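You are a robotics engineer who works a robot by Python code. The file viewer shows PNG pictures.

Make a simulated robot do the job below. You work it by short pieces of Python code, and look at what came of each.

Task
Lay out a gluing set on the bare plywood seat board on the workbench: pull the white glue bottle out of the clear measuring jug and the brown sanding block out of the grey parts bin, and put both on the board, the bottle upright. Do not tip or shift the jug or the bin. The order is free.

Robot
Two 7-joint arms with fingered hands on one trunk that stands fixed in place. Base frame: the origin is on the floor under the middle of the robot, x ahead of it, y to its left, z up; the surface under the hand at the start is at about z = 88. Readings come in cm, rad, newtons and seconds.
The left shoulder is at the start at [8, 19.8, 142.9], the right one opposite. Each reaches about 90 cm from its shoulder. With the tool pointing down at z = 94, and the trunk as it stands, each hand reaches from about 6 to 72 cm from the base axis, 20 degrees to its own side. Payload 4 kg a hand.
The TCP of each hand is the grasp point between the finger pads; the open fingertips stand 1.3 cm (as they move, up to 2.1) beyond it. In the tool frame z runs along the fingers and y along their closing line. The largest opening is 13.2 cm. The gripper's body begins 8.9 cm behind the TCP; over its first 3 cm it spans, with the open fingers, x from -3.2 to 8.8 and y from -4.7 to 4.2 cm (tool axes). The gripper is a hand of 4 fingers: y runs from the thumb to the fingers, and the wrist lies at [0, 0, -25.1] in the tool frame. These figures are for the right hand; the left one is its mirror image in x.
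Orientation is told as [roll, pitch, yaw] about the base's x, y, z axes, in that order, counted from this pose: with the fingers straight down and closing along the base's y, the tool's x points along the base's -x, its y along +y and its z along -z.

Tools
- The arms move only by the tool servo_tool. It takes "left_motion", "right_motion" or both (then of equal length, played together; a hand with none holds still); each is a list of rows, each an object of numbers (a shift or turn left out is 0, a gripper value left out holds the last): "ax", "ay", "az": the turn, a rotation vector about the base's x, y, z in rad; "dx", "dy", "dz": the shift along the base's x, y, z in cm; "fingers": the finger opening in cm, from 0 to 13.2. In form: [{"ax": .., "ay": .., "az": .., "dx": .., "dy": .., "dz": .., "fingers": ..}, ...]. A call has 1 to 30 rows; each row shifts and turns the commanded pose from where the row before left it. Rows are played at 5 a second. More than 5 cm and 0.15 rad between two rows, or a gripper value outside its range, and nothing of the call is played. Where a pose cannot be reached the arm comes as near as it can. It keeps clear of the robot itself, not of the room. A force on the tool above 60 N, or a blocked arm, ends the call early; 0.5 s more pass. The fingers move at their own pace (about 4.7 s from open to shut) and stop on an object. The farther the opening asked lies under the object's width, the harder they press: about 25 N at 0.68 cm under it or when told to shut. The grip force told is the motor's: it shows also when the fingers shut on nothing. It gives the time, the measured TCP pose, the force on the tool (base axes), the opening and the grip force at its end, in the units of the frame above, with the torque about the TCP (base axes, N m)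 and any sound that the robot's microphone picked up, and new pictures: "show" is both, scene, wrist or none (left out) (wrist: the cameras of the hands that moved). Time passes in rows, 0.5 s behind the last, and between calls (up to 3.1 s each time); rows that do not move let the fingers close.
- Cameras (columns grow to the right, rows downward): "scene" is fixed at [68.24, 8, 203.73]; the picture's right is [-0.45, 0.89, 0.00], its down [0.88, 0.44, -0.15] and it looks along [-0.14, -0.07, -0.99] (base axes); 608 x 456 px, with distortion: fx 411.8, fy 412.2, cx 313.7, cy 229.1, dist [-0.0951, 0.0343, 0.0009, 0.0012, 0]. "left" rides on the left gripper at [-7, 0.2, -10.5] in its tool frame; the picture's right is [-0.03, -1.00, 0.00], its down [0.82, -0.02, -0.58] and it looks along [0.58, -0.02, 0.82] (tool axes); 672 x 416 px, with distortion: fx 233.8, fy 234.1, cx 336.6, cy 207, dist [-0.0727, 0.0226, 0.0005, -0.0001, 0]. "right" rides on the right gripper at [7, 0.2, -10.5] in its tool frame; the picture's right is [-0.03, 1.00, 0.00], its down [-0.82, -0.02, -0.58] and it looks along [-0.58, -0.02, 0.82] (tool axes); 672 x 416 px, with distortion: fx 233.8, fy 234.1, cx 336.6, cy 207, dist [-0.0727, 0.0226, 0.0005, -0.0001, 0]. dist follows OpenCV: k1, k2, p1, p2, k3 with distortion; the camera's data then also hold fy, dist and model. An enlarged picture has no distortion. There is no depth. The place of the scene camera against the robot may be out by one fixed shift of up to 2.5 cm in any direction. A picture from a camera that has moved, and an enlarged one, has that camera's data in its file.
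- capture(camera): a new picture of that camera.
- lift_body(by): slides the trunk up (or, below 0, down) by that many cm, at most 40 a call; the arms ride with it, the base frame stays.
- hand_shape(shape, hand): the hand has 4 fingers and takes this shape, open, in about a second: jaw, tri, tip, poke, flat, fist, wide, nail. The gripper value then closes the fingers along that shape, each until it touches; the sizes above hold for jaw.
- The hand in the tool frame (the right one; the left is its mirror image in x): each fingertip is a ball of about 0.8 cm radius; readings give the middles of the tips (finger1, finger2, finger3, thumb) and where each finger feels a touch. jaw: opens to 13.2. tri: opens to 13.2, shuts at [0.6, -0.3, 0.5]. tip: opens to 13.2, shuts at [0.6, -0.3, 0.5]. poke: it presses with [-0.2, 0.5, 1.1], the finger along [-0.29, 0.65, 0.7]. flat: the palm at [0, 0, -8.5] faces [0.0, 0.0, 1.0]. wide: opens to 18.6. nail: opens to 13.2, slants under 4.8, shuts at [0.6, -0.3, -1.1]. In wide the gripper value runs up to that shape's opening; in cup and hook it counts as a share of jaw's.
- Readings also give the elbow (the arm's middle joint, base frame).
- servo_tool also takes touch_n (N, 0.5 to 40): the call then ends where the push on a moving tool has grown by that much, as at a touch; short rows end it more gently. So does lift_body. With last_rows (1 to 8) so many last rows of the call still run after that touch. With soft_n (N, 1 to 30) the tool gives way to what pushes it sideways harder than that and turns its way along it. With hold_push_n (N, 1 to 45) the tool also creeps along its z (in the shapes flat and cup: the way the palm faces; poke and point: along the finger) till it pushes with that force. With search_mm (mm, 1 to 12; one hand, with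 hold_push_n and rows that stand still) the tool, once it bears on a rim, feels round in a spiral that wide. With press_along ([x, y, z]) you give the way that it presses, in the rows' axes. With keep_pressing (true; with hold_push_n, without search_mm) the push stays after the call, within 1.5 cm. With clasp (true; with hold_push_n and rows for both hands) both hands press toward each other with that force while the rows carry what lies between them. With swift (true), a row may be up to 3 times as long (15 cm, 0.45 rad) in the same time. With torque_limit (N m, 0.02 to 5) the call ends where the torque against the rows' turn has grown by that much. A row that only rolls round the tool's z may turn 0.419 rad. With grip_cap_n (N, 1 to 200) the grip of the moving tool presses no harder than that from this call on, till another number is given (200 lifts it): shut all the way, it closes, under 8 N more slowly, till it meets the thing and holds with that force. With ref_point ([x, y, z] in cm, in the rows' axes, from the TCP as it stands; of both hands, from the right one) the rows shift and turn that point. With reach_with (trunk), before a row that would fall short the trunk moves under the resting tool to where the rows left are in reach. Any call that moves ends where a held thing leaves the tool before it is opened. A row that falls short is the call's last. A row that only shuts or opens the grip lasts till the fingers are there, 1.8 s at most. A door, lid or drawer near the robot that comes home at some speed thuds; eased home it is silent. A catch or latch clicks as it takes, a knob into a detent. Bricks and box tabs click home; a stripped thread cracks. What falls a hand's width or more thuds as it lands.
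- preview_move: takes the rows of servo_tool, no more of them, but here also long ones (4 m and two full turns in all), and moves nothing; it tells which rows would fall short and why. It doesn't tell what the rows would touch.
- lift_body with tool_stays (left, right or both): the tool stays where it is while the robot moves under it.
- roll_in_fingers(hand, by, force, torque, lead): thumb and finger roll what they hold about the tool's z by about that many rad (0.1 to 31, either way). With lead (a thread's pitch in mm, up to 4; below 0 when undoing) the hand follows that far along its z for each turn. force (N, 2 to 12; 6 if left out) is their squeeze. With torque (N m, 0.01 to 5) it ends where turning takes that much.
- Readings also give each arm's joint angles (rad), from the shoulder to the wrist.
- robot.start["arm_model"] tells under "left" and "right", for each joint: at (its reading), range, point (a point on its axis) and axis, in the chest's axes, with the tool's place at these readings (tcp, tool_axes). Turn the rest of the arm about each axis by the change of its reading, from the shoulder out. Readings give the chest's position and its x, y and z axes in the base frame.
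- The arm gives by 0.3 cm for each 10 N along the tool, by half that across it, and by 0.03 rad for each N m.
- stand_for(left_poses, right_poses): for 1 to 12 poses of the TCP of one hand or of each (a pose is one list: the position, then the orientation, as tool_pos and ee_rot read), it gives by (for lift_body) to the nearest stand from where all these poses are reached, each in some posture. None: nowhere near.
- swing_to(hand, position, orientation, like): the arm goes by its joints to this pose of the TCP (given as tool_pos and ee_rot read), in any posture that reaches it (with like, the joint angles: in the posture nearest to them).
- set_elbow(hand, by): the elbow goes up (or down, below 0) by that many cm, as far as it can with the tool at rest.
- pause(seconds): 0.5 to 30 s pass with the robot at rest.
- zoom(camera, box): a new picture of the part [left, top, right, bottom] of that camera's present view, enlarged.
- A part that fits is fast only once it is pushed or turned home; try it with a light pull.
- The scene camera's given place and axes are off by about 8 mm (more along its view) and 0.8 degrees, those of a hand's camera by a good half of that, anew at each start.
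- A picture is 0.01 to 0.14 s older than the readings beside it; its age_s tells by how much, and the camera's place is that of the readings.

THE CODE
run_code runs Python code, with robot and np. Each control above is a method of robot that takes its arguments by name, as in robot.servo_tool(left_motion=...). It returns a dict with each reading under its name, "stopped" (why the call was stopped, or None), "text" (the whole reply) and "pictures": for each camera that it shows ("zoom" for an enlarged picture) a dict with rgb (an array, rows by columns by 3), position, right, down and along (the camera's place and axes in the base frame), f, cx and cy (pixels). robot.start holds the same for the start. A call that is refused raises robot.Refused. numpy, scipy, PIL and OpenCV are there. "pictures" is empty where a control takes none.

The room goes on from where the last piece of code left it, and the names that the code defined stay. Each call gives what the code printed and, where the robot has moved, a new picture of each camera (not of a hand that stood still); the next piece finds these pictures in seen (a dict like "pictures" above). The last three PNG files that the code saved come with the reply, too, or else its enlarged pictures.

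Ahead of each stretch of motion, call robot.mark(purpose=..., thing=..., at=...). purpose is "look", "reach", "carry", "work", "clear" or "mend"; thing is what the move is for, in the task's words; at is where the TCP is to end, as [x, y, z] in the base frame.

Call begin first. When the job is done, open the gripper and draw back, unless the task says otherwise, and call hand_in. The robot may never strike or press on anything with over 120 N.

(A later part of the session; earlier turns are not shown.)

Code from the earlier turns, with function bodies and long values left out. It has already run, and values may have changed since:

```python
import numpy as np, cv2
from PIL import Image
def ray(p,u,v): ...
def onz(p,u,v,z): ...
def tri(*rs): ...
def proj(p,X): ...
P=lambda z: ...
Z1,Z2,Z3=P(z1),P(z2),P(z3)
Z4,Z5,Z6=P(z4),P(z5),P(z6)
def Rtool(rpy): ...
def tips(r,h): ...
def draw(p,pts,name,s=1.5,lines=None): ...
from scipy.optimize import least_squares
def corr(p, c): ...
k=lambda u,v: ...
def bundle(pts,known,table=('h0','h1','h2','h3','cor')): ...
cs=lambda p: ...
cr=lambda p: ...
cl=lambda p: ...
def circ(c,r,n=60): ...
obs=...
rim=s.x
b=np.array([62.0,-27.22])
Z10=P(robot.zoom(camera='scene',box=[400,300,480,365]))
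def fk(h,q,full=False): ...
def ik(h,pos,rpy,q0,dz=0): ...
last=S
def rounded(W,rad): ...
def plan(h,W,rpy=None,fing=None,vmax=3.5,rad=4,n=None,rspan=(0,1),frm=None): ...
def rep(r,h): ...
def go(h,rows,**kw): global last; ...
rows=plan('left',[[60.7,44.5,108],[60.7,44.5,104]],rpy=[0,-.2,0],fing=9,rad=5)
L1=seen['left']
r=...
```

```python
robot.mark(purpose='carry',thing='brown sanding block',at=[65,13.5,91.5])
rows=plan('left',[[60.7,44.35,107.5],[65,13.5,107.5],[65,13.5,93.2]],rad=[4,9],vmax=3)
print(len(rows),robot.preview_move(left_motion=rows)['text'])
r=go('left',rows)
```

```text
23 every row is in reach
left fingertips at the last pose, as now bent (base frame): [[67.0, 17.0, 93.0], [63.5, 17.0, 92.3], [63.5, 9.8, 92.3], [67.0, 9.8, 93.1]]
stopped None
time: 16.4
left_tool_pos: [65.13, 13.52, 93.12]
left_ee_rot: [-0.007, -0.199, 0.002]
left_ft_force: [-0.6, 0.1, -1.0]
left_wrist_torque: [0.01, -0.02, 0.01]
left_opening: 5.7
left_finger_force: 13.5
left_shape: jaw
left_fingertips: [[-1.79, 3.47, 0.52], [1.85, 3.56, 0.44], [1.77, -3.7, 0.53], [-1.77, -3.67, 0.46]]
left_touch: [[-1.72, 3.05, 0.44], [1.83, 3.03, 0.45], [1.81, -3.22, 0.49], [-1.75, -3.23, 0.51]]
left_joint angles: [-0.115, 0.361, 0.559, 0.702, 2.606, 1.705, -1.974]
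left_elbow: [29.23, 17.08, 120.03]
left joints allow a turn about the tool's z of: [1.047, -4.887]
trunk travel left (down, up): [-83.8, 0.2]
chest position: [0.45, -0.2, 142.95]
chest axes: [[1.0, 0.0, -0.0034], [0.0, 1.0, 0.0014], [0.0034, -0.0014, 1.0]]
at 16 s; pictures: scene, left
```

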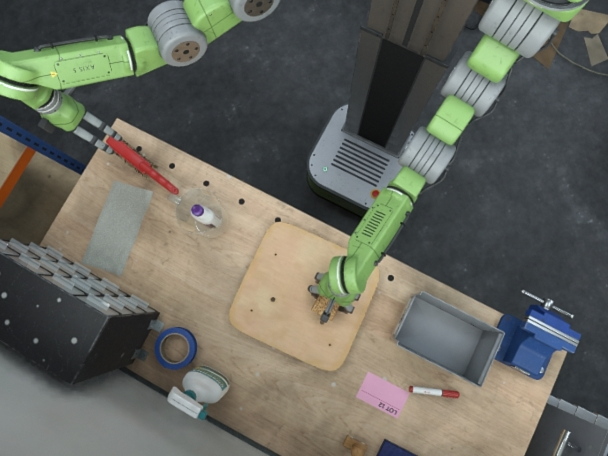

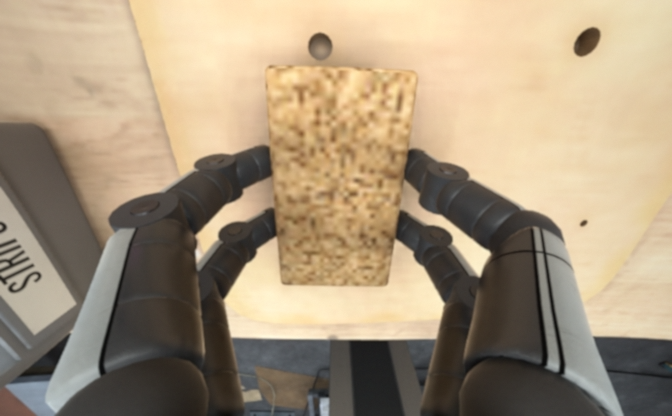

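```python
robot.mark(purpose='carry',thing='brown sanding block',at=[65.1,13.5,91.5])
r=go('left',[dict(dz=-.4),dict(dz=-.35),dict(dz=-.25)]+[dict(dz=-.15)]*9,touch_n=2.5)
```

```text
stopped stopped in row 11 (left hand): the force on the tool changed by as much as was asked; the commanded pose now lies on the row's line, as far along as the tool got
time: 19.2
left_tool_pos: [65.2, 13.43, 91.46]
left_ee_rot: [-0.007, -0.201, 0.002]
left_ft_force: [0.2, -2.3, 0.1]
left_wrist_torque: [0.02, -0.02, -0.01]
left_opening: 5.7
left_finger_force: 14.3
left_shape: jaw
left_fingertips: [[-1.79, 3.47, 0.52], [1.85, 3.56, 0.44], [1.77, -3.7, 0.53], [-1.77, -3.67, 0.46]]
left_touch: [[-1.8, 3.02, 0.49], [1.74, 3.03, 0.44], [1.77, -3.23, 0.58], [-1.75, -3.28, 0.55]]
left_joint angles: [-0.115, 0.377, 0.513, 0.688, 2.632, 1.644, -1.946]
left_elbow: [29.49, 17.39, 119.5]
left joints allow a turn about the tool's z of: [1.047, -4.887]
trunk travel left (down, up): [-83.9, 0.1]
chest position: [0.45, -0.2, 142.95]
chest axes: [[1.0, 0.0, -0.0034], [0.0, 1.0, 0.0014], [0.0034, -0.0014, 1.0]]
stopped in row 11 (left hand): the force on the tool changed by as much as was asked; the commanded pose now lies on the row's line, as far along as the tool got
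at 19 s; pictures: scene, left
```

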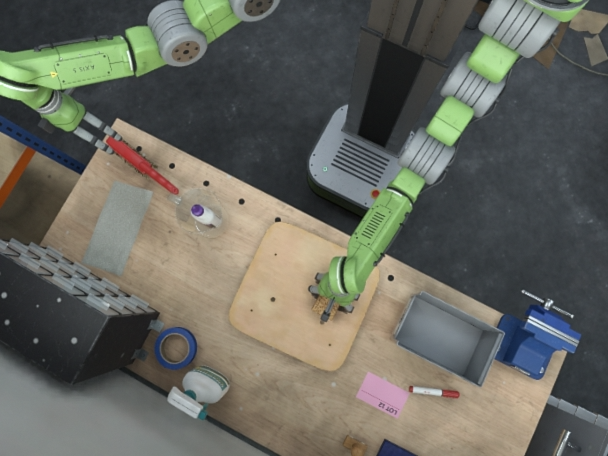

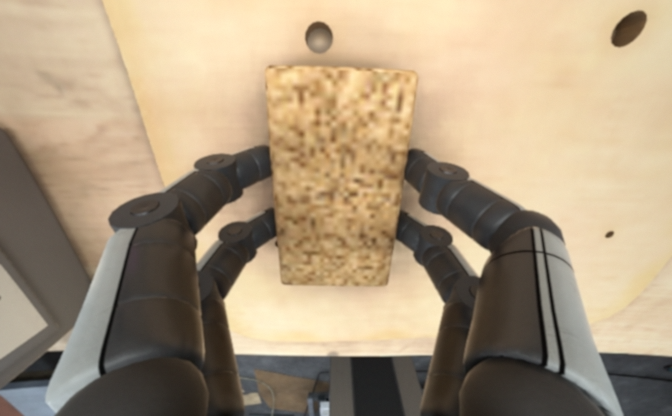

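```python
robot.mark(purpose='clear',thing='brown sanding block',at=[53,23,107])
rows=[dict(fingers=8.3)]+plan('left',[[65,13.45,99],[53,23,107]],rad=4,vmax=3)
print(robot.preview_move(left_motion=rows)['text'])
r=go('left',rows)
```

```text
every row is in reach
left fingertips at the last pose, as now bent (base frame): [[54.8, 26.6, 106.8], [51.3, 26.5, 106.0], [51.3, 19.3, 106.1], [54.8, 19.4, 106.8]]
stopped None
time: 23.8
left_tool_pos: [52.95, 23.11, 106.87]
left_ee_rot: [-0.007, -0.201, 0.002]
left_ft_force: [0.9, 0.1, 0.4]
left_wrist_torque: [0.05, 0.0, -0.02]
left_opening: 8.17
left_finger_force: 0.0
left_shape: jaw
left_fingertips: [[-1.84, 4.92, 0.51], [1.76, 4.97, 0.43], [1.73, -4.92, 0.55], [-1.8, -4.97, 0.49]]
left_joint angles: [0.093, -0.29, 1.267, 1.084, 2.285, 2.363, -2.536]
left_elbow: [19.1, 20.79, 120.65]
left joints allow a turn about the tool's z of: [0.524, -5.934]
trunk travel left (down, up): [-83.9, 0.1]
chest position: [0.43, -0.12, 142.99]
chest axes: [[1.0, 0.0, -0.0027], [0.0, 1.0, 0.0012], [0.0027, -0.0012, 1.0]]
at 24 s; pictures: scene, left
```

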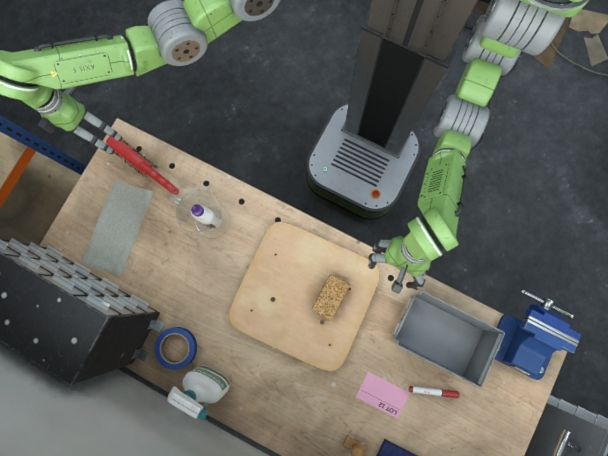

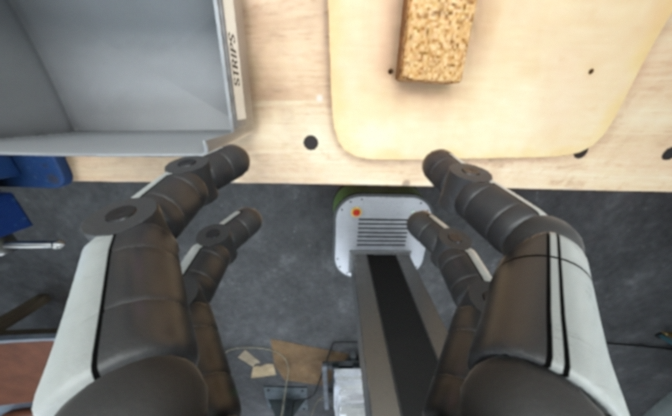

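```python
robot.mark(purpose='reach',thing='white glue bottle',at=[62,-27.2,102.7])
rows=plan('right',[[62,-27.2,113],[62,-27.2,108.5]],rpy=[0,0,0],fing=4.2,rad=5,vmax=2.8)
print(len(rows),robot.preview_move(right_motion=rows)['text'])
r=go('right',rows)
```

```text
15 every row is in reach
right fingertips at the last pose, as now bent (base frame): [[60.0, -19.6, 108.1], [63.6, -19.6, 108.1], [63.6, -34.4, 108.1], [60.0, -34.4, 108.1]]
stopped None
time: 27.9
right_tool_pos: [61.8, -27.03, 108.62]
right_ee_rot: [0.002, 0.003, 0.001]
right_ft_force: [-0.5, 0.3, 0.1]
right_wrist_torque: [0.0, 0.02, 0.0]
right_opening: 4.19
right_finger_force: 0.1
right_shape: jaw
right_fingertips: [[1.81, 2.88, 0.5], [-1.86, 2.95, 0.47], [-1.76, -2.89, 0.5], [1.78, -2.88, 0.48]]
right_joint angles: [0.134, 0.429, 0.855, 0.649, 2.152, 2.508, 0.445]
right_elbow: [32.02, -23.0, 126.25]
right joints allow a turn about the tool's z of: [2.793, -3.665]
trunk travel left (down, up): [-83.9, 0.1]
chest position: [0.43, 0.09, 142.98]
chest axes: [[1.0, 0.0, -0.0027], [0.0, 1.0, 0.0001], [0.0027, -0.0001, 1.0]]
at 28 s; pictures: scene, right
```

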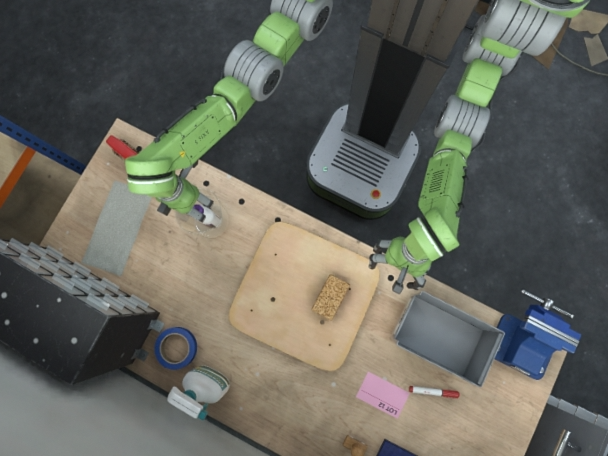

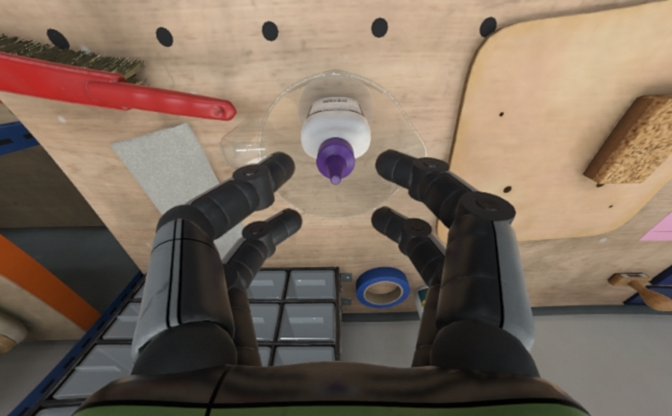

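```python
R1=seen['right']
Z12=P(robot.zoom(camera='right',box=[250,90,420,240]))
L=[circ([*b,103.0],1.5),circ([*b,101.5],1.5),circ(rim[:3],rim[3])]
draw(cr(Z12),np.vstack([[[*b,105.8]],tips(last,'right')]),'a.png',lines=L)
draw(Z12,None,'b.png')
print(proj(cr(Z12),[[*b,105.8]])*1.5)
```

```text
[[490.38798832 378.5769854 ]]
at 28 s; pictures: a.png, b.png
```

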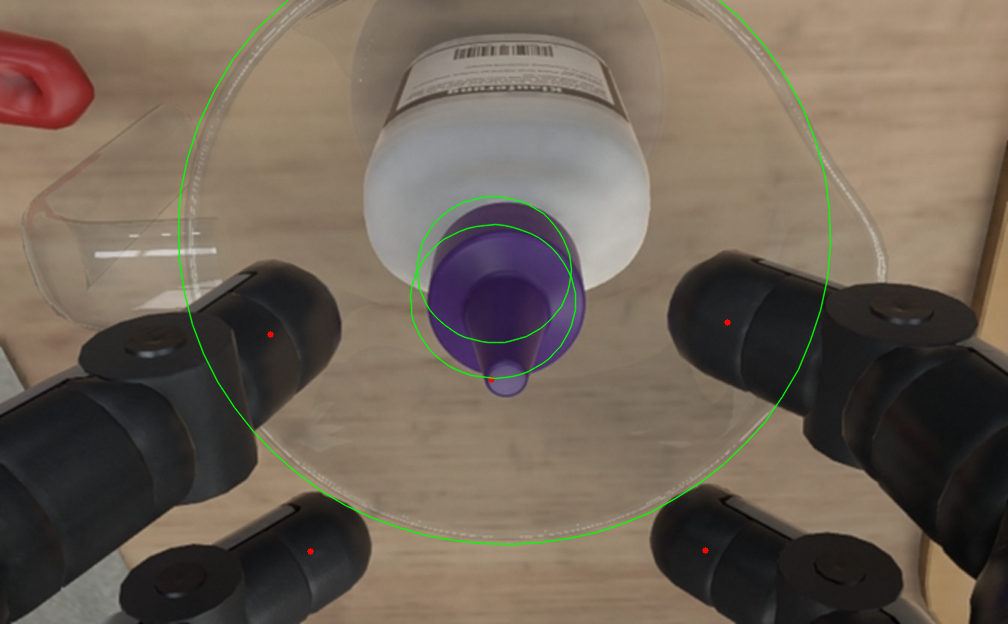

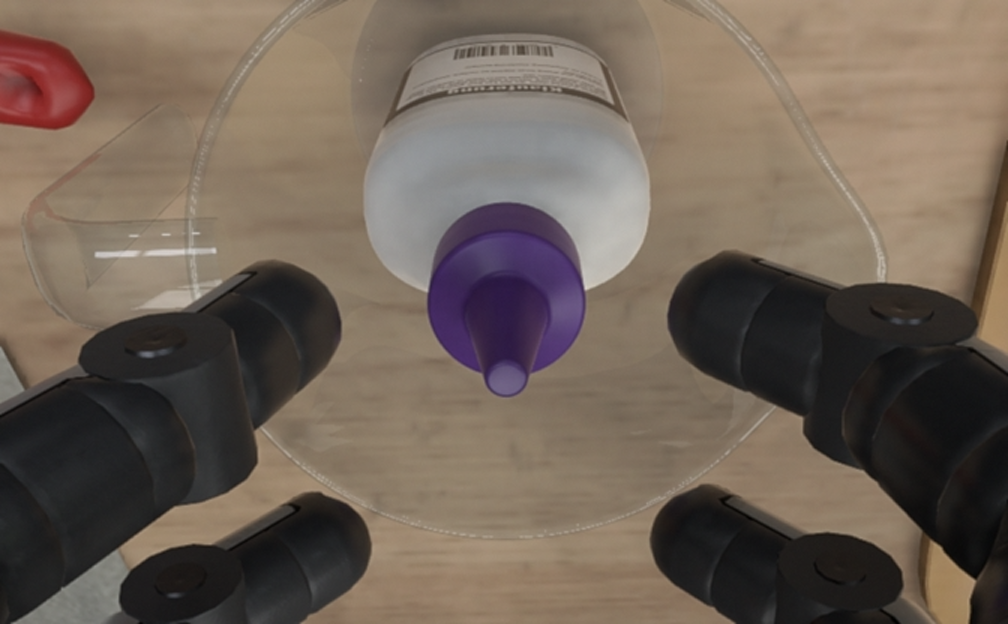

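```python
print('tip',tri(ray(cr(Z12),*k(506,378)),ray(cr(Z5),527,303)),tri(ray(Z12,*k(506,378)),ray(Z5,527,303)))
def fitc(obs,x0):
    s=least_squares(lambda x:[np.linalg.norm(onz(p,*uv,x[2])[:2]-x[:2])-x[3] for p,uv in obs],x0);return s.x.round(2),np.abs(s.fun).max().round(2)
print('cap top',fitc([(cr(Z12),k(*uv)) for uv in [(428,302),(586,302),(506,231),(470,366),(545,366)]]+[(cr(Z5),k(*uv)) for uv in [(743,368),(625,455),(596,428),(700,343),(700,425)]],[62,-27,103,1.5]))
print('cap bottom',fitc([(cr(Z12),k(*uv)) for uv in [(506,202),(455,222),(558,222)]]+[(cr(Z5),k(*uv)) for uv in [(541,400),(560,364),(600,335),(640,322)]],[62,-27,101.5,1.5]))
print('rim',fitc([(cr(Z12),k(*uv)) for uv in [(192,230),(230,70),(300,478),(505,537),(700,480),(770,70)]]+obs[7:],[62,-27,102.4,5.9]))
T=np.array(last['right_tool_pos'])
for uv,dx in [((155,342),-2.8),((902,312),-2.8),((341,325),-1.8),((668,317),-1.8),((283,322),-1.8),((727,313),-1.8),((320,545),1.8),((702,538),1.8)]:
    o,d=ray(cr(Z12),*k(*uv));print(uv,(o+d*(T[0]+dx-o[0])/d[0]-T).round(2))
```

```text
tip (array([ 62.11, -26.99, 105.63]), [0.03, 0.03]) (array([ 62.14, -26.99, 105.55]), [0.06, 0.06])
cap top (array([ 62.1 , -26.97, 102.88,   1.44]), np.float64(0.06))
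cap bottom (array([ 62.16, -26.99, 101.49,   1.52]), np.float64(0.05))
rim (array([ 62.13, -27.03, 102.29,   5.93]), np.float64(0.14))
(155, 342) [-2.8  -3.42  1.76]
(902, 312) [-2.8   4.21  1.43]
(341, 325) [-1.8  -2.01 -0.68]
(668, 317) [-1.8   2.17 -0.7 ]
(283, 322) [-1.8  -2.78 -0.8 ]
(727, 313) [-1.8   2.93 -0.79]
(320, 545) [ 1.8  -2.79 -0.71]
(702, 538) [ 1.8   2.94 -0.7 ]
at 28 s; pictures: none, as the robot has not moved
```

```python
robot.mark(purpose='reach',thing='white glue bottle',at=[62.1,-27.03,102.7])
r=go('right',plan('right',[[62.1,-27.03,102.7]],vmax=1.5),touch_n=3)
if not r['stopped']:
    r=go('right',[dict(fingers=0),dict(),dict()],grip_cap_n=16)
Z13=P(robot.zoom(camera='right',box=[230,90,450,260]))
```

```text
stopped None
time: 30.7
right_tool_pos: [62.11, -27.03, 102.69]
right_ee_rot: [0.002, 0.003, 0.001]
right_ft_force: [-0.6, 0.2, 0.6]
right_wrist_torque: [0.03, -0.03, 0.0]
right_opening: 4.19
right_finger_force: 0.1
right_shape: jaw
right_fingertips: [[1.81, 2.88, 0.5], [-1.86, 2.95, 0.47], [-1.76, -2.89, 0.5], [1.78, -2.88, 0.48]]
right_joint angles: [0.134, 0.449, 0.658, 0.724, 2.292, 2.314, 0.585]
right_elbow: [31.62, -22.91, 123.62]
right joints allow a turn about the tool's z of: [2.443, -3.665]
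trunk travel left (down, up): [-83.9, 0.1]
chest position: [0.44, 0.09, 142.98]
chest axes: [[1.0, 0.0, -0.0028], [0.0, 1.0, 0.0002], [0.0028, -0.0002, 1.0]]
stopped None
time: 33.4
right_tool_pos: [62.11, -27.03, 102.7]
right_ee_rot: [0.002, 0.003, 0.001]
right_ft_force: [0.1, 0.3, -0.1]
right_mean force: [-0.28, 0.08, 0.04]
right_wrist_torque: [-0.01, 0.04, -0.01]
right_opening: 0.27
right_finger_force: 13.6
right_shape: jaw
right_fingertips: [[1.75, 0.51, 0.37], [-1.78, 0.59, 0.25], [-1.89, -0.72, 0.4], [1.96, -0.68, 0.42]]
right_touch: [[1.54, 0.3, 0.51], [-1.44, 0.29, 0.45], [-1.49, -0.4, 0.51], [1.62, -0.35, 0.31]]
right_joint angles: [0.134, 0.447, 0.66, 0.726, 2.292, 2.314, 0.586]
right_elbow: [31.62, -22.91, 123.62]
right joints allow a turn about the tool's z of: [2.443, -3.665]
trunk travel left (down, up): [-83.9, 0.1]
chest position: [0.44, 0.08, 142.98]
chest axes: [[1.0, 0.0, -0.0028], [0.0, 1.0, 0.0002], [0.0028, -0.0002, 1.0]]
at 33 s; pictures: scene, right, 048_zoom.png
```

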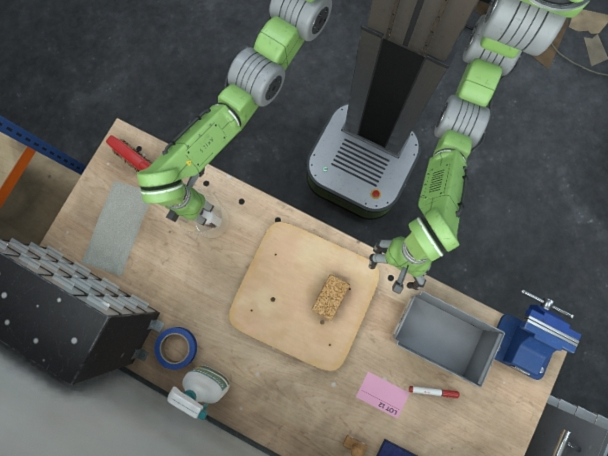

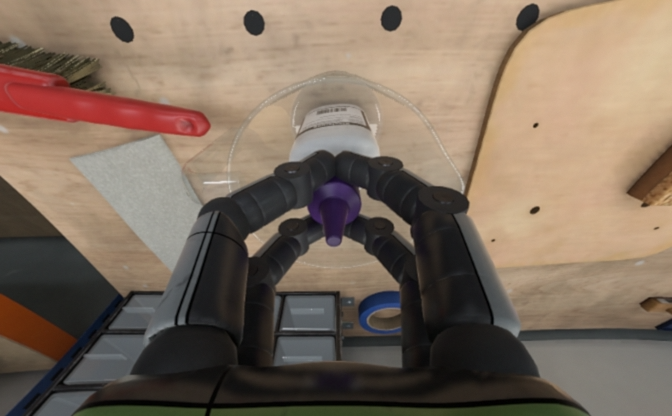

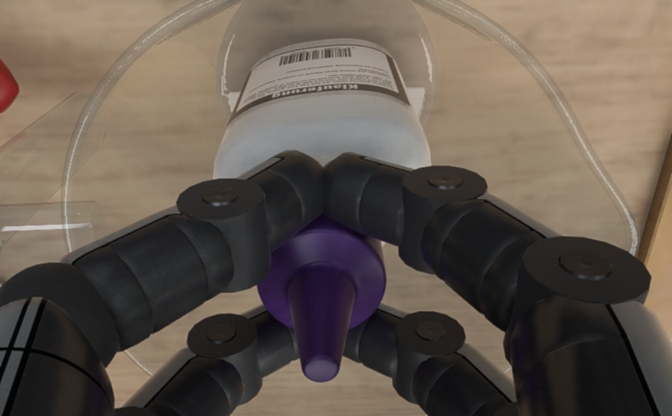

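```python
robot.mark(purpose='carry',thing='white glue bottle',at=[64.5,-0.5,103.5])
r=go('right',[dict(dz=.3),dict(dz=.6),dict(dz=.8),dict(dz=.6),dict(dz=.3)])
Z14=P(robot.zoom(camera='right',box=[230,90,450,260]))
```

```text
stopped None
time: 34.8
right_tool_pos: [62.15, -26.93, 105.23]
right_ee_rot: [0.002, 0.003, 0.001]
right_ft_force: [0.1, 0.1, -3.4]
right_wrist_torque: [0.0, -0.02, -0.01]
right_opening: 0.13
right_finger_force: 16.3
right_shape: jaw
right_fingertips: [[1.85, 0.57, 0.53], [-1.83, 0.39, 0.34], [-1.84, -0.76, 0.56], [1.93, -0.59, 0.42]]
right_touch: [[1.5, 0.28, 0.44], [-1.48, 0.15, 0.49], [-1.51, -0.38, 0.47], -]
right_joint angles: [0.134, 0.442, 0.735, 0.705, 2.231, 2.405, 0.524]
right_elbow: [31.68, -23.19, 124.64]
right joints allow a turn about the tool's z of: [2.618, -3.665]
trunk travel left (down, up): [-83.9, 0.1]
chest position: [0.37, 0.02, 142.93]
chest axes: [[1.0, 0.0, -0.0031], [0.0, 1.0, 0.0003], [0.0031, -0.0003, 1.0]]
at 35 s; pictures: scene, right, 051_zoom.png
```

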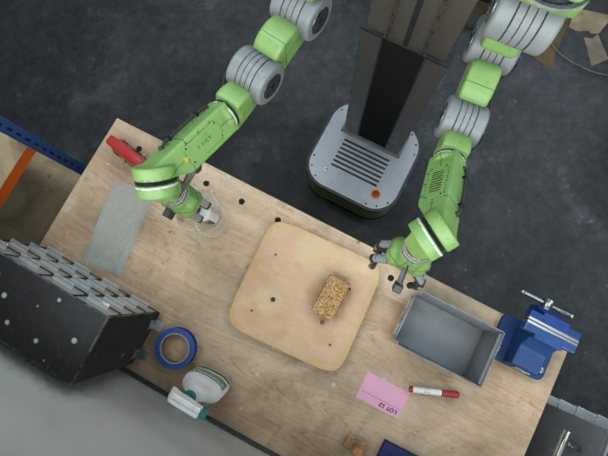

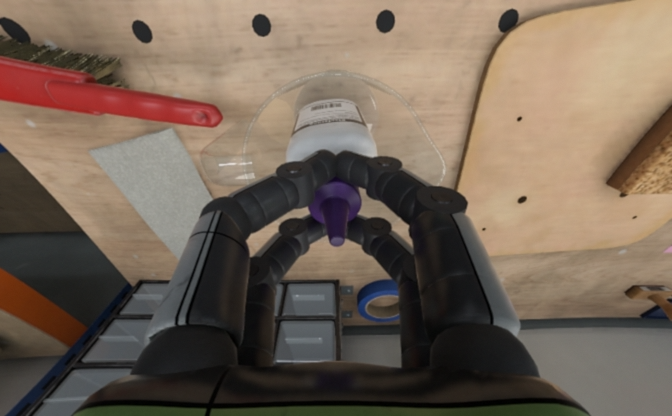

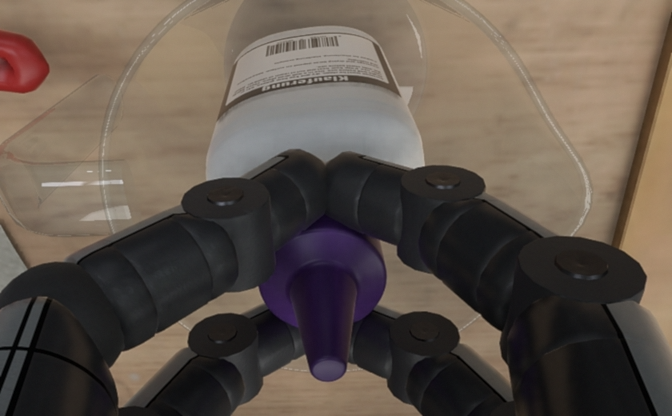

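```python
last=robot.pause(seconds=1.5);rep(last,'right')
Z15=P(robot.zoom(camera='right',box=[230,90,450,260]))
def shift(A,B,box):
    g=lambda p:cv2.cvtColor(np.ascontiguousarray(p['rgb']),cv2.COLOR_RGB2GRAY)
    l,t,r_,b_=box;m=cv2.matchTemplate(g(B),g(A)[t:b_,l:r_],cv2.TM_CCOEFF_NORMED);_,v,_,xy=cv2.minMaxLoc(m);return (xy[0]-l,xy[1]-t,round(v,2))
for nm,box in [('label',(255,30,360,90)),('nozzle',(300,340,355,390)),('cap',(285,225,375,290))]:
    print(nm,shift(Z14,Z13,box),shift(Z14,Z15,box))
```

```text
stopped None
time: 36.3
right_tool_pos: [62.14, -26.92, 105.22]
right_ee_rot: [0.002, 0.003, 0.001]
right_ft_force: [-0.3, 0.6, -2.1]
right_mean force: [-0.03, 0.03, -2.43]
right_wrist_torque: [0.02, -0.02, -0.03]
right_opening: 0.13
right_finger_force: 16.0
right_shape: jaw
right_fingertips: [[1.85, 0.57, 0.53], [-1.83, 0.39, 0.34], [-1.84, -0.76, 0.56], [1.93, -0.59, 0.42]]
right_touch: [[1.5, 0.31, 0.56], [-1.48, 0.17, 0.49], [-1.52, -0.41, 0.55], -]
right_joint angles: [0.134, 0.442, 0.733, 0.705, 2.231, 2.403, 0.524]
right_elbow: [31.68, -23.19, 124.64]
trunk travel left (down, up): [-83.9, 0.1]
chest position: [0.36, 0.02, 142.93]
chest axes: [[1.0, 0.0, -0.0031], [0.0, 1.0, 0.0003], [0.0031, -0.0003, 1.0]]
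label (10, 8, 0.58) (0, -1, 0.96)
nozzle (-7, 0, 0.95) (0, 0, 1.0)
cap (-2, 0, 0.95) (0, 0, 1.0)
at 36 s; pictures: scene, 054_zoom.png
```

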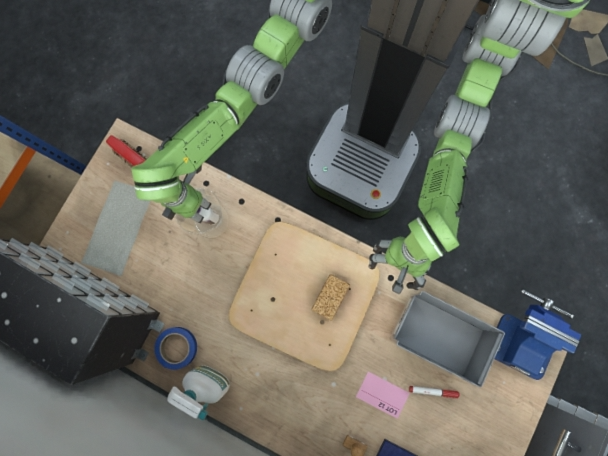

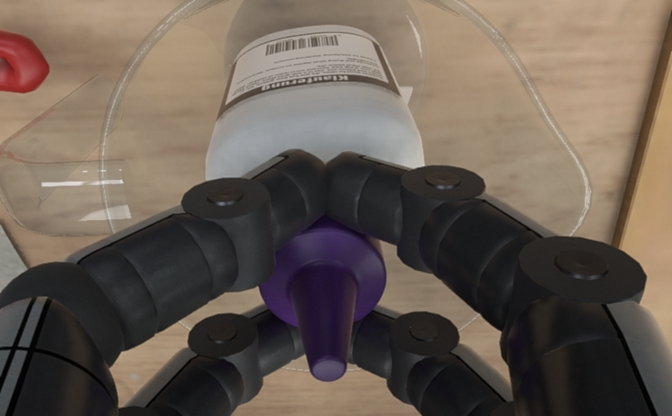

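```python
robot.mark(purpose='carry',thing='white glue bottle',at=[65.5,0,103.5])
rows=plan('right',[[62.15,-26.9,120],[65.5,0,120],[65.5,0,105]],rad=[3.2,10],vmax=2.1)
print(len(rows),robot.preview_move(right_motion=rows)['text'])
r=go('right',rows)
Z16=P(robot.zoom(camera='right',box=[230,90,450,260]))
Z17=P(robot.zoom(camera='scene',box=[230,210,350,320]))
for nm,box in [('label',(255,30,360,90)),('nozzle',(300,340,355,390)),('cap',(285,225,375,290))]:
    print(nm,shift(Z14,Z16,box))
```

```text
28 every row is in reach
right fingertips at the last pose, as now bent (base frame): [[63.7, 0.5, 104.6], [67.3, 0.3, 104.8], [67.3, -0.8, 104.6], [63.5, -0.6, 104.7]]
stopped None
time: 42.8
right_tool_pos: [65.47, -0.12, 104.93]
right_ee_rot: [0.0, 0.003, 0.001]
right_ft_force: [0.0, -0.5, -2.3]
right_wrist_torque: [0.0, 0.0, -0.01]
right_opening: 0.14
right_finger_force: 15.9
right_shape: jaw
right_fingertips: [[1.74, 0.58, 0.38], [-1.83, 0.39, 0.34], [-1.84, -0.76, 0.56], [1.99, -0.49, 0.25]]
right_touch: [[1.58, 0.25, 0.47], [-1.54, 0.1, 0.37], [-1.6, -0.48, 0.48], -]
right_joint angles: [-0.33, 0.869, 0.305, 0.56, 2.396, 2.15, 1.154]
right_elbow: [36.09, -9.93, 128.58]
right joints allow a turn about the tool's z of: [1.92, -4.189]
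trunk travel left (down, up): [-83.9, 0.1]
chest position: [0.44, 0.26, 143.01]
chest axes: [[1.0, 0.0, -0.0033], [0.0, 1.0, -0.0008], [0.0033, 0.0008, 1.0]]
label (2, -1, 0.88)
nozzle (-4, -2, 0.96)
cap (-1, -1, 0.89)
at 43 s; pictures: scene, right, 058_zoom.png, 059_zoom.png
```

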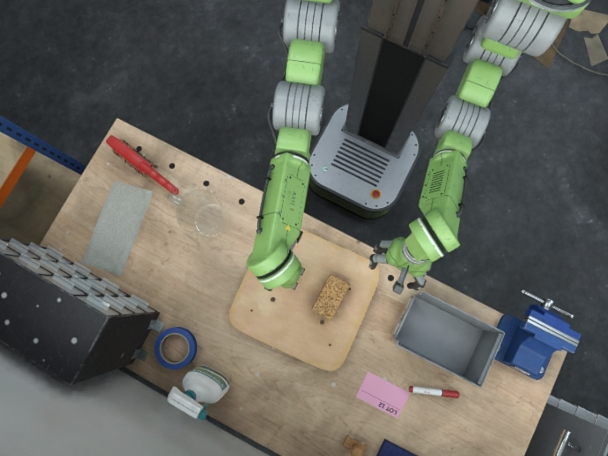

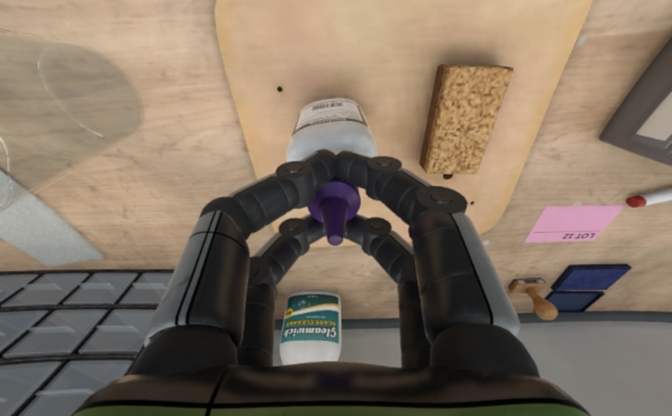

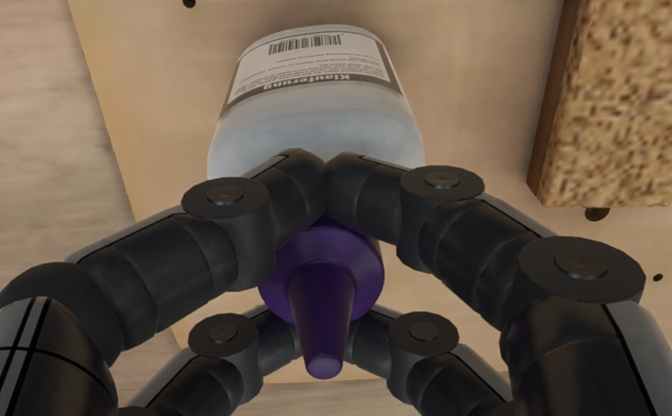

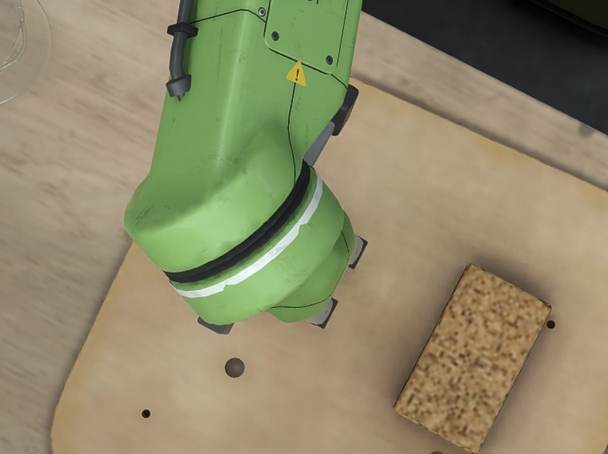

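```python
robot.mark(purpose='carry',thing='white glue bottle',at=[65.5,0,103.4])
r=go('right',[dict(dz=-.35),dict(dz=-.3),dict(dz=-.2)]+[dict(dz=-.12)]*11,touch_n=3)
Z18=P(robot.zoom(camera='right',box=[230,90,450,260]))
for nm,box in [('label',(255,30,360,90)),('nozzle',(300,340,355,390)),('cap',(285,225,375,290))]:
    print(nm,shift(Z14,Z18,box))
```

```text
stopped stopped in row 12 (right hand): the force on the tool changed by as much as was asked; the commanded pose now lies on the row's line, as far along as the tool got
time: 45.7
right_tool_pos: [65.45, -0.08, 103.53]
right_ee_rot: [0.0, 0.005, 0.001]
right_ft_force: [0.0, -0.3, -2.0]
right_wrist_torque: [0.02, 0.02, 0.0]
right_opening: 0.14
right_finger_force: 15.9
right_shape: jaw
right_fingertips: [[1.74, 0.58, 0.38], [-1.81, 0.45, 0.24], [-1.84, -0.76, 0.56], [1.99, -0.49, 0.25]]
right_touch: [[1.61, 0.3, 0.49], [-1.56, 0.09, 0.4], [-1.61, -0.41, 0.49], -]
right_joint angles: [-0.33, 0.873, 0.269, 0.562, 2.423, 2.105, 1.182]
right_elbow: [36.07, -10.29, 128.39]
right joints allow a turn about the tool's z of: [1.745, -4.189]
trunk travel left (down, up): [-83.9, 0.1]
chest position: [0.44, 0.26, 143.01]
chest axes: [[1.0, 0.0, -0.0033], [0.0, 1.0, -0.0007], [0.0033, 0.0007, 1.0]]
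stopped in row 12 (right hand): the force on the tool changed by as much as was asked; the commanded pose now lies on the row's line, as far along as the tool got
label (1, -2, 0.87)
nozzle (-4, -2, 0.97)
cap (-2, -1, 0.89)
at 46 s; pictures: scene, right, 062_zoom.png
```

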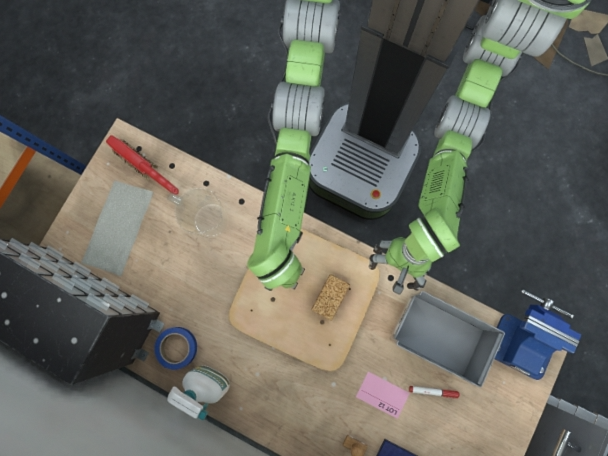

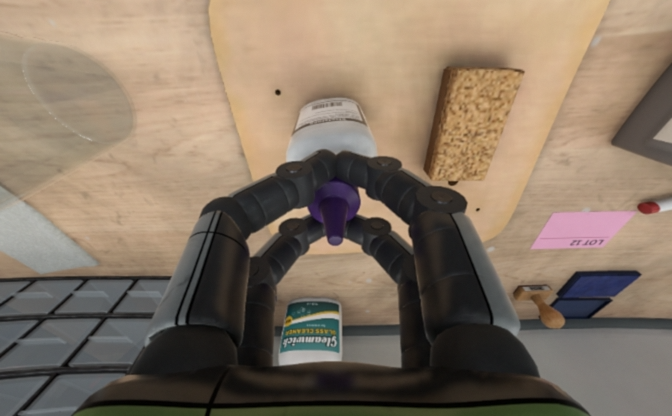

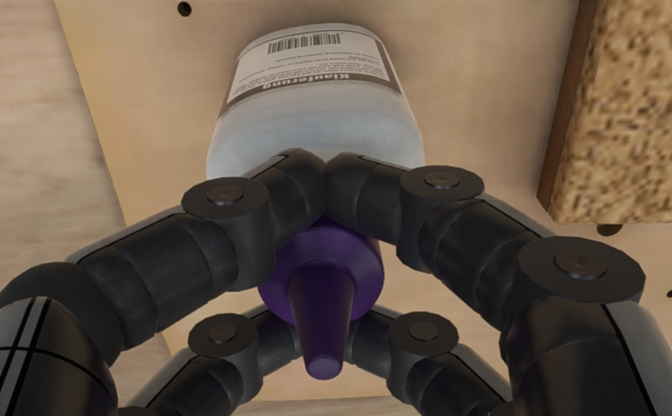

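```python
robot.mark(purpose='clear',thing='white glue bottle',at=[65.45,-0.1,103.4])
r=go('right',[dict(dz=-.1),dict(fingers=4.8)])
Z19=P(robot.zoom(camera='right',box=[230,90,450,260]))
```

```text
stopped None
time: 47.0
right_tool_pos: [65.42, -0.12, 103.47]
right_ee_rot: [0.0, 0.003, 0.001]
right_ft_force: [-0.5, 0.1, 0.2]
right_wrist_torque: [-0.04, 0.0, -0.02]
right_opening: 4.92
right_finger_force: 0.0
right_shape: jaw
right_fingertips: [[1.75, 3.24, 0.53], [-1.88, 3.33, 0.51], [-1.85, -3.34, 0.5], [1.81, -3.27, 0.49]]
right_joint angles: [-0.33, 0.874, 0.264, 0.562, 2.426, 2.1, 1.185]
right_elbow: [36.01, -10.06, 128.27]
right joints allow a turn about the tool's z of: [1.745, -4.189]
trunk travel left (down, up): [-83.9, 0.1]
chest position: [0.39, 0.25, 143.01]
chest axes: [[1.0, 0.0, -0.0029], [0.0, 1.0, -0.0007], [0.0029, 0.0007, 1.0]]
at 47 s; pictures: scene, right, 065_zoom.png
```

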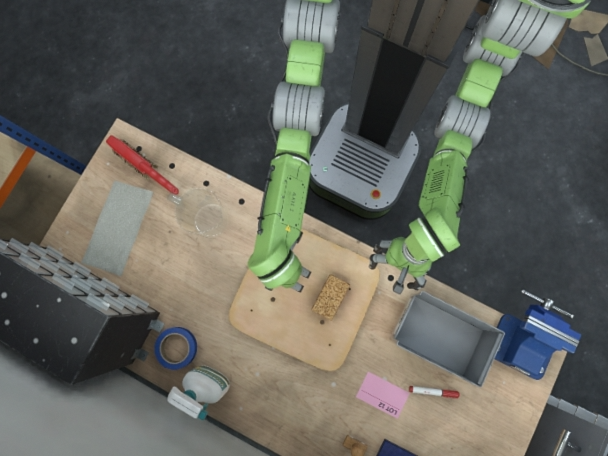

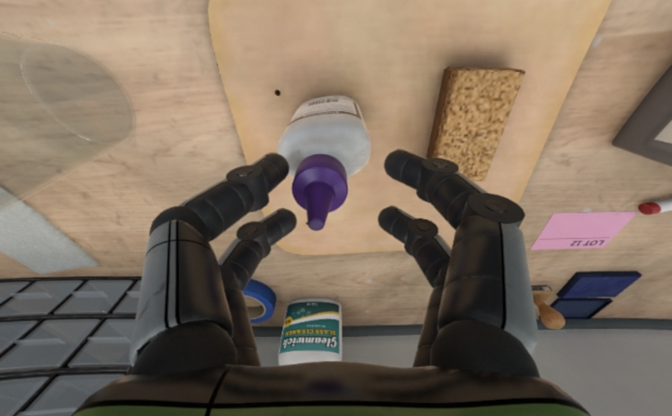

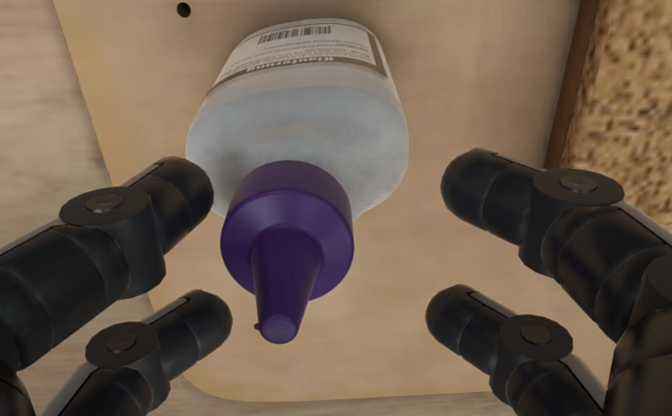

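```python
robot.mark(purpose='clear',thing='white glue bottle',at=[55,-12,114])
rows=plan('right',[[65.4,-0.1,112.5],[55,-12,114]],rad=4,vmax=3)
print(robot.preview_move(right_motion=rows)['text'])
r=go('right',rows)
E1=P(robot.zoom(camera='scene',box=[150,160,260,260]))
E2=P(robot.zoom(camera='scene',box=[380,275,520,400]))
E4=P(robot.zoom(camera='scene',box=[210,205,400,385]))
Image.fromarray(np.vstack([np.hstack([Z1['rgb'],E1['rgb']]),np.hstack([Z2['rgb'],E2['rgb']])])).save('a.png')
draw(E4,None,'b.png')
print('jug handle',shift(Z1,E1,(150,165,205,210)),'jug rim',shift(Z1,E1,(170,280,260,345)))
print('bin',shift(Z2,E2,(380,350,440,410)),shift(Z2,E2,(140,50,220,120)))
```

```text
every row is in reach
right fingertips at the last pose, as now bent (base frame): [[53.3, -8.7, 113.5], [56.9, -8.7, 113.5], [56.9, -15.3, 113.5], [53.3, -15.2, 113.5]]
stopped None
time: 50.2
right_tool_pos: [55.03, -11.85, 113.87]
right_ee_rot: [0.0, 0.003, 0.001]
right_ft_force: [-0.4, -0.2, -0.2]
right_wrist_torque: [-0.04, 0.02, -0.06]
right_opening: 4.87
right_finger_force: 0.1
right_shape: jaw
right_fingertips: [[1.76, 3.22, 0.58], [-1.74, 3.19, 0.5], [-1.85, -3.34, 0.5], [1.81, -3.27, 0.49]]
right_joint angles: [-0.166, 0.073, 1.491, 0.424, 2.049, 2.635, 0.642]
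right_elbow: [25.76, -16.95, 130.2]
right joints allow a turn about the tool's z of: [2.443, -3.665]
trunk travel left (down, up): [-83.9, 0.1]
chest position: [0.41, -0.04, 143.29]
chest axes: [[1.0, 0.0, -0.0023], [0.0, 1.0, -0.0003], [0.0023, 0.0003, 1.0]]
jug handle (0, 0, 0.8) jug rim (0, 0, 0.93)
bin (0, 0, 1.0) (0, 0, 0.93)
at 50 s; pictures: scene, right, a.png, b.png
```

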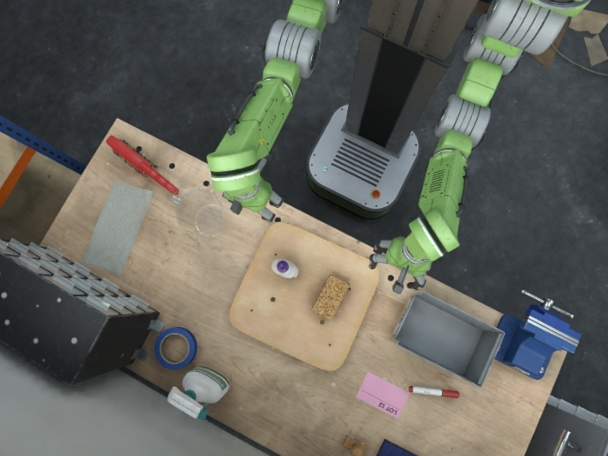

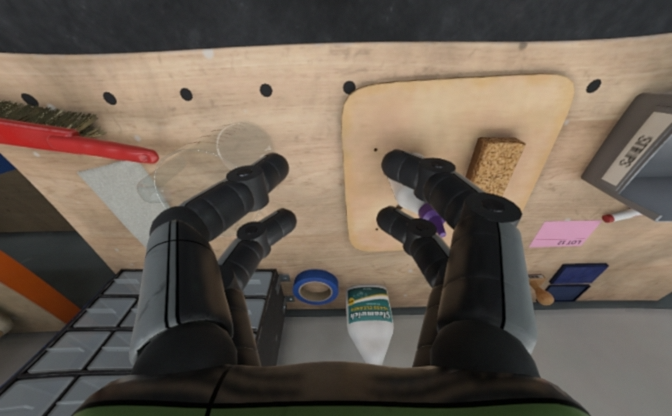

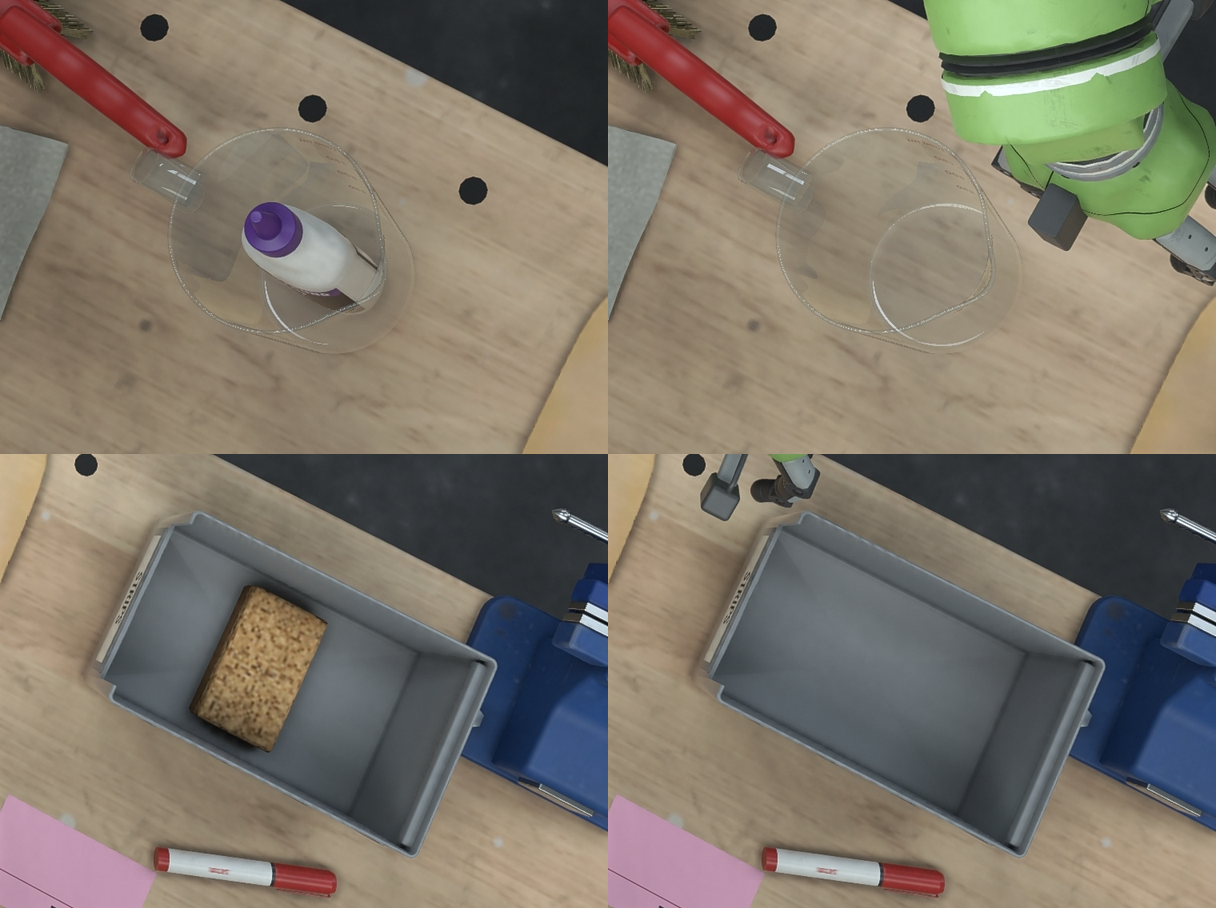

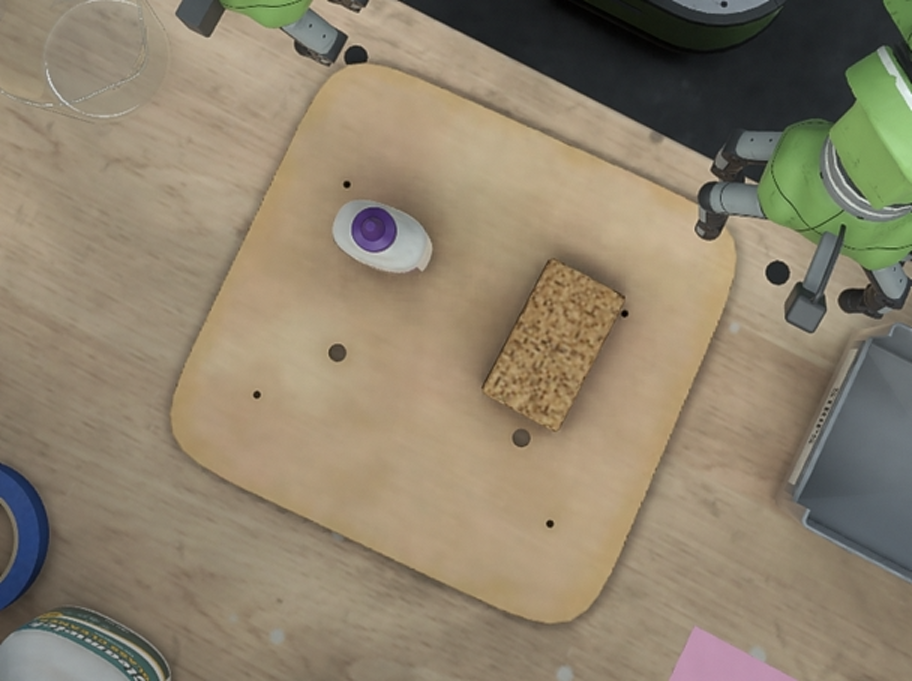

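Request:
hand_in()

```text
Handed in.
```

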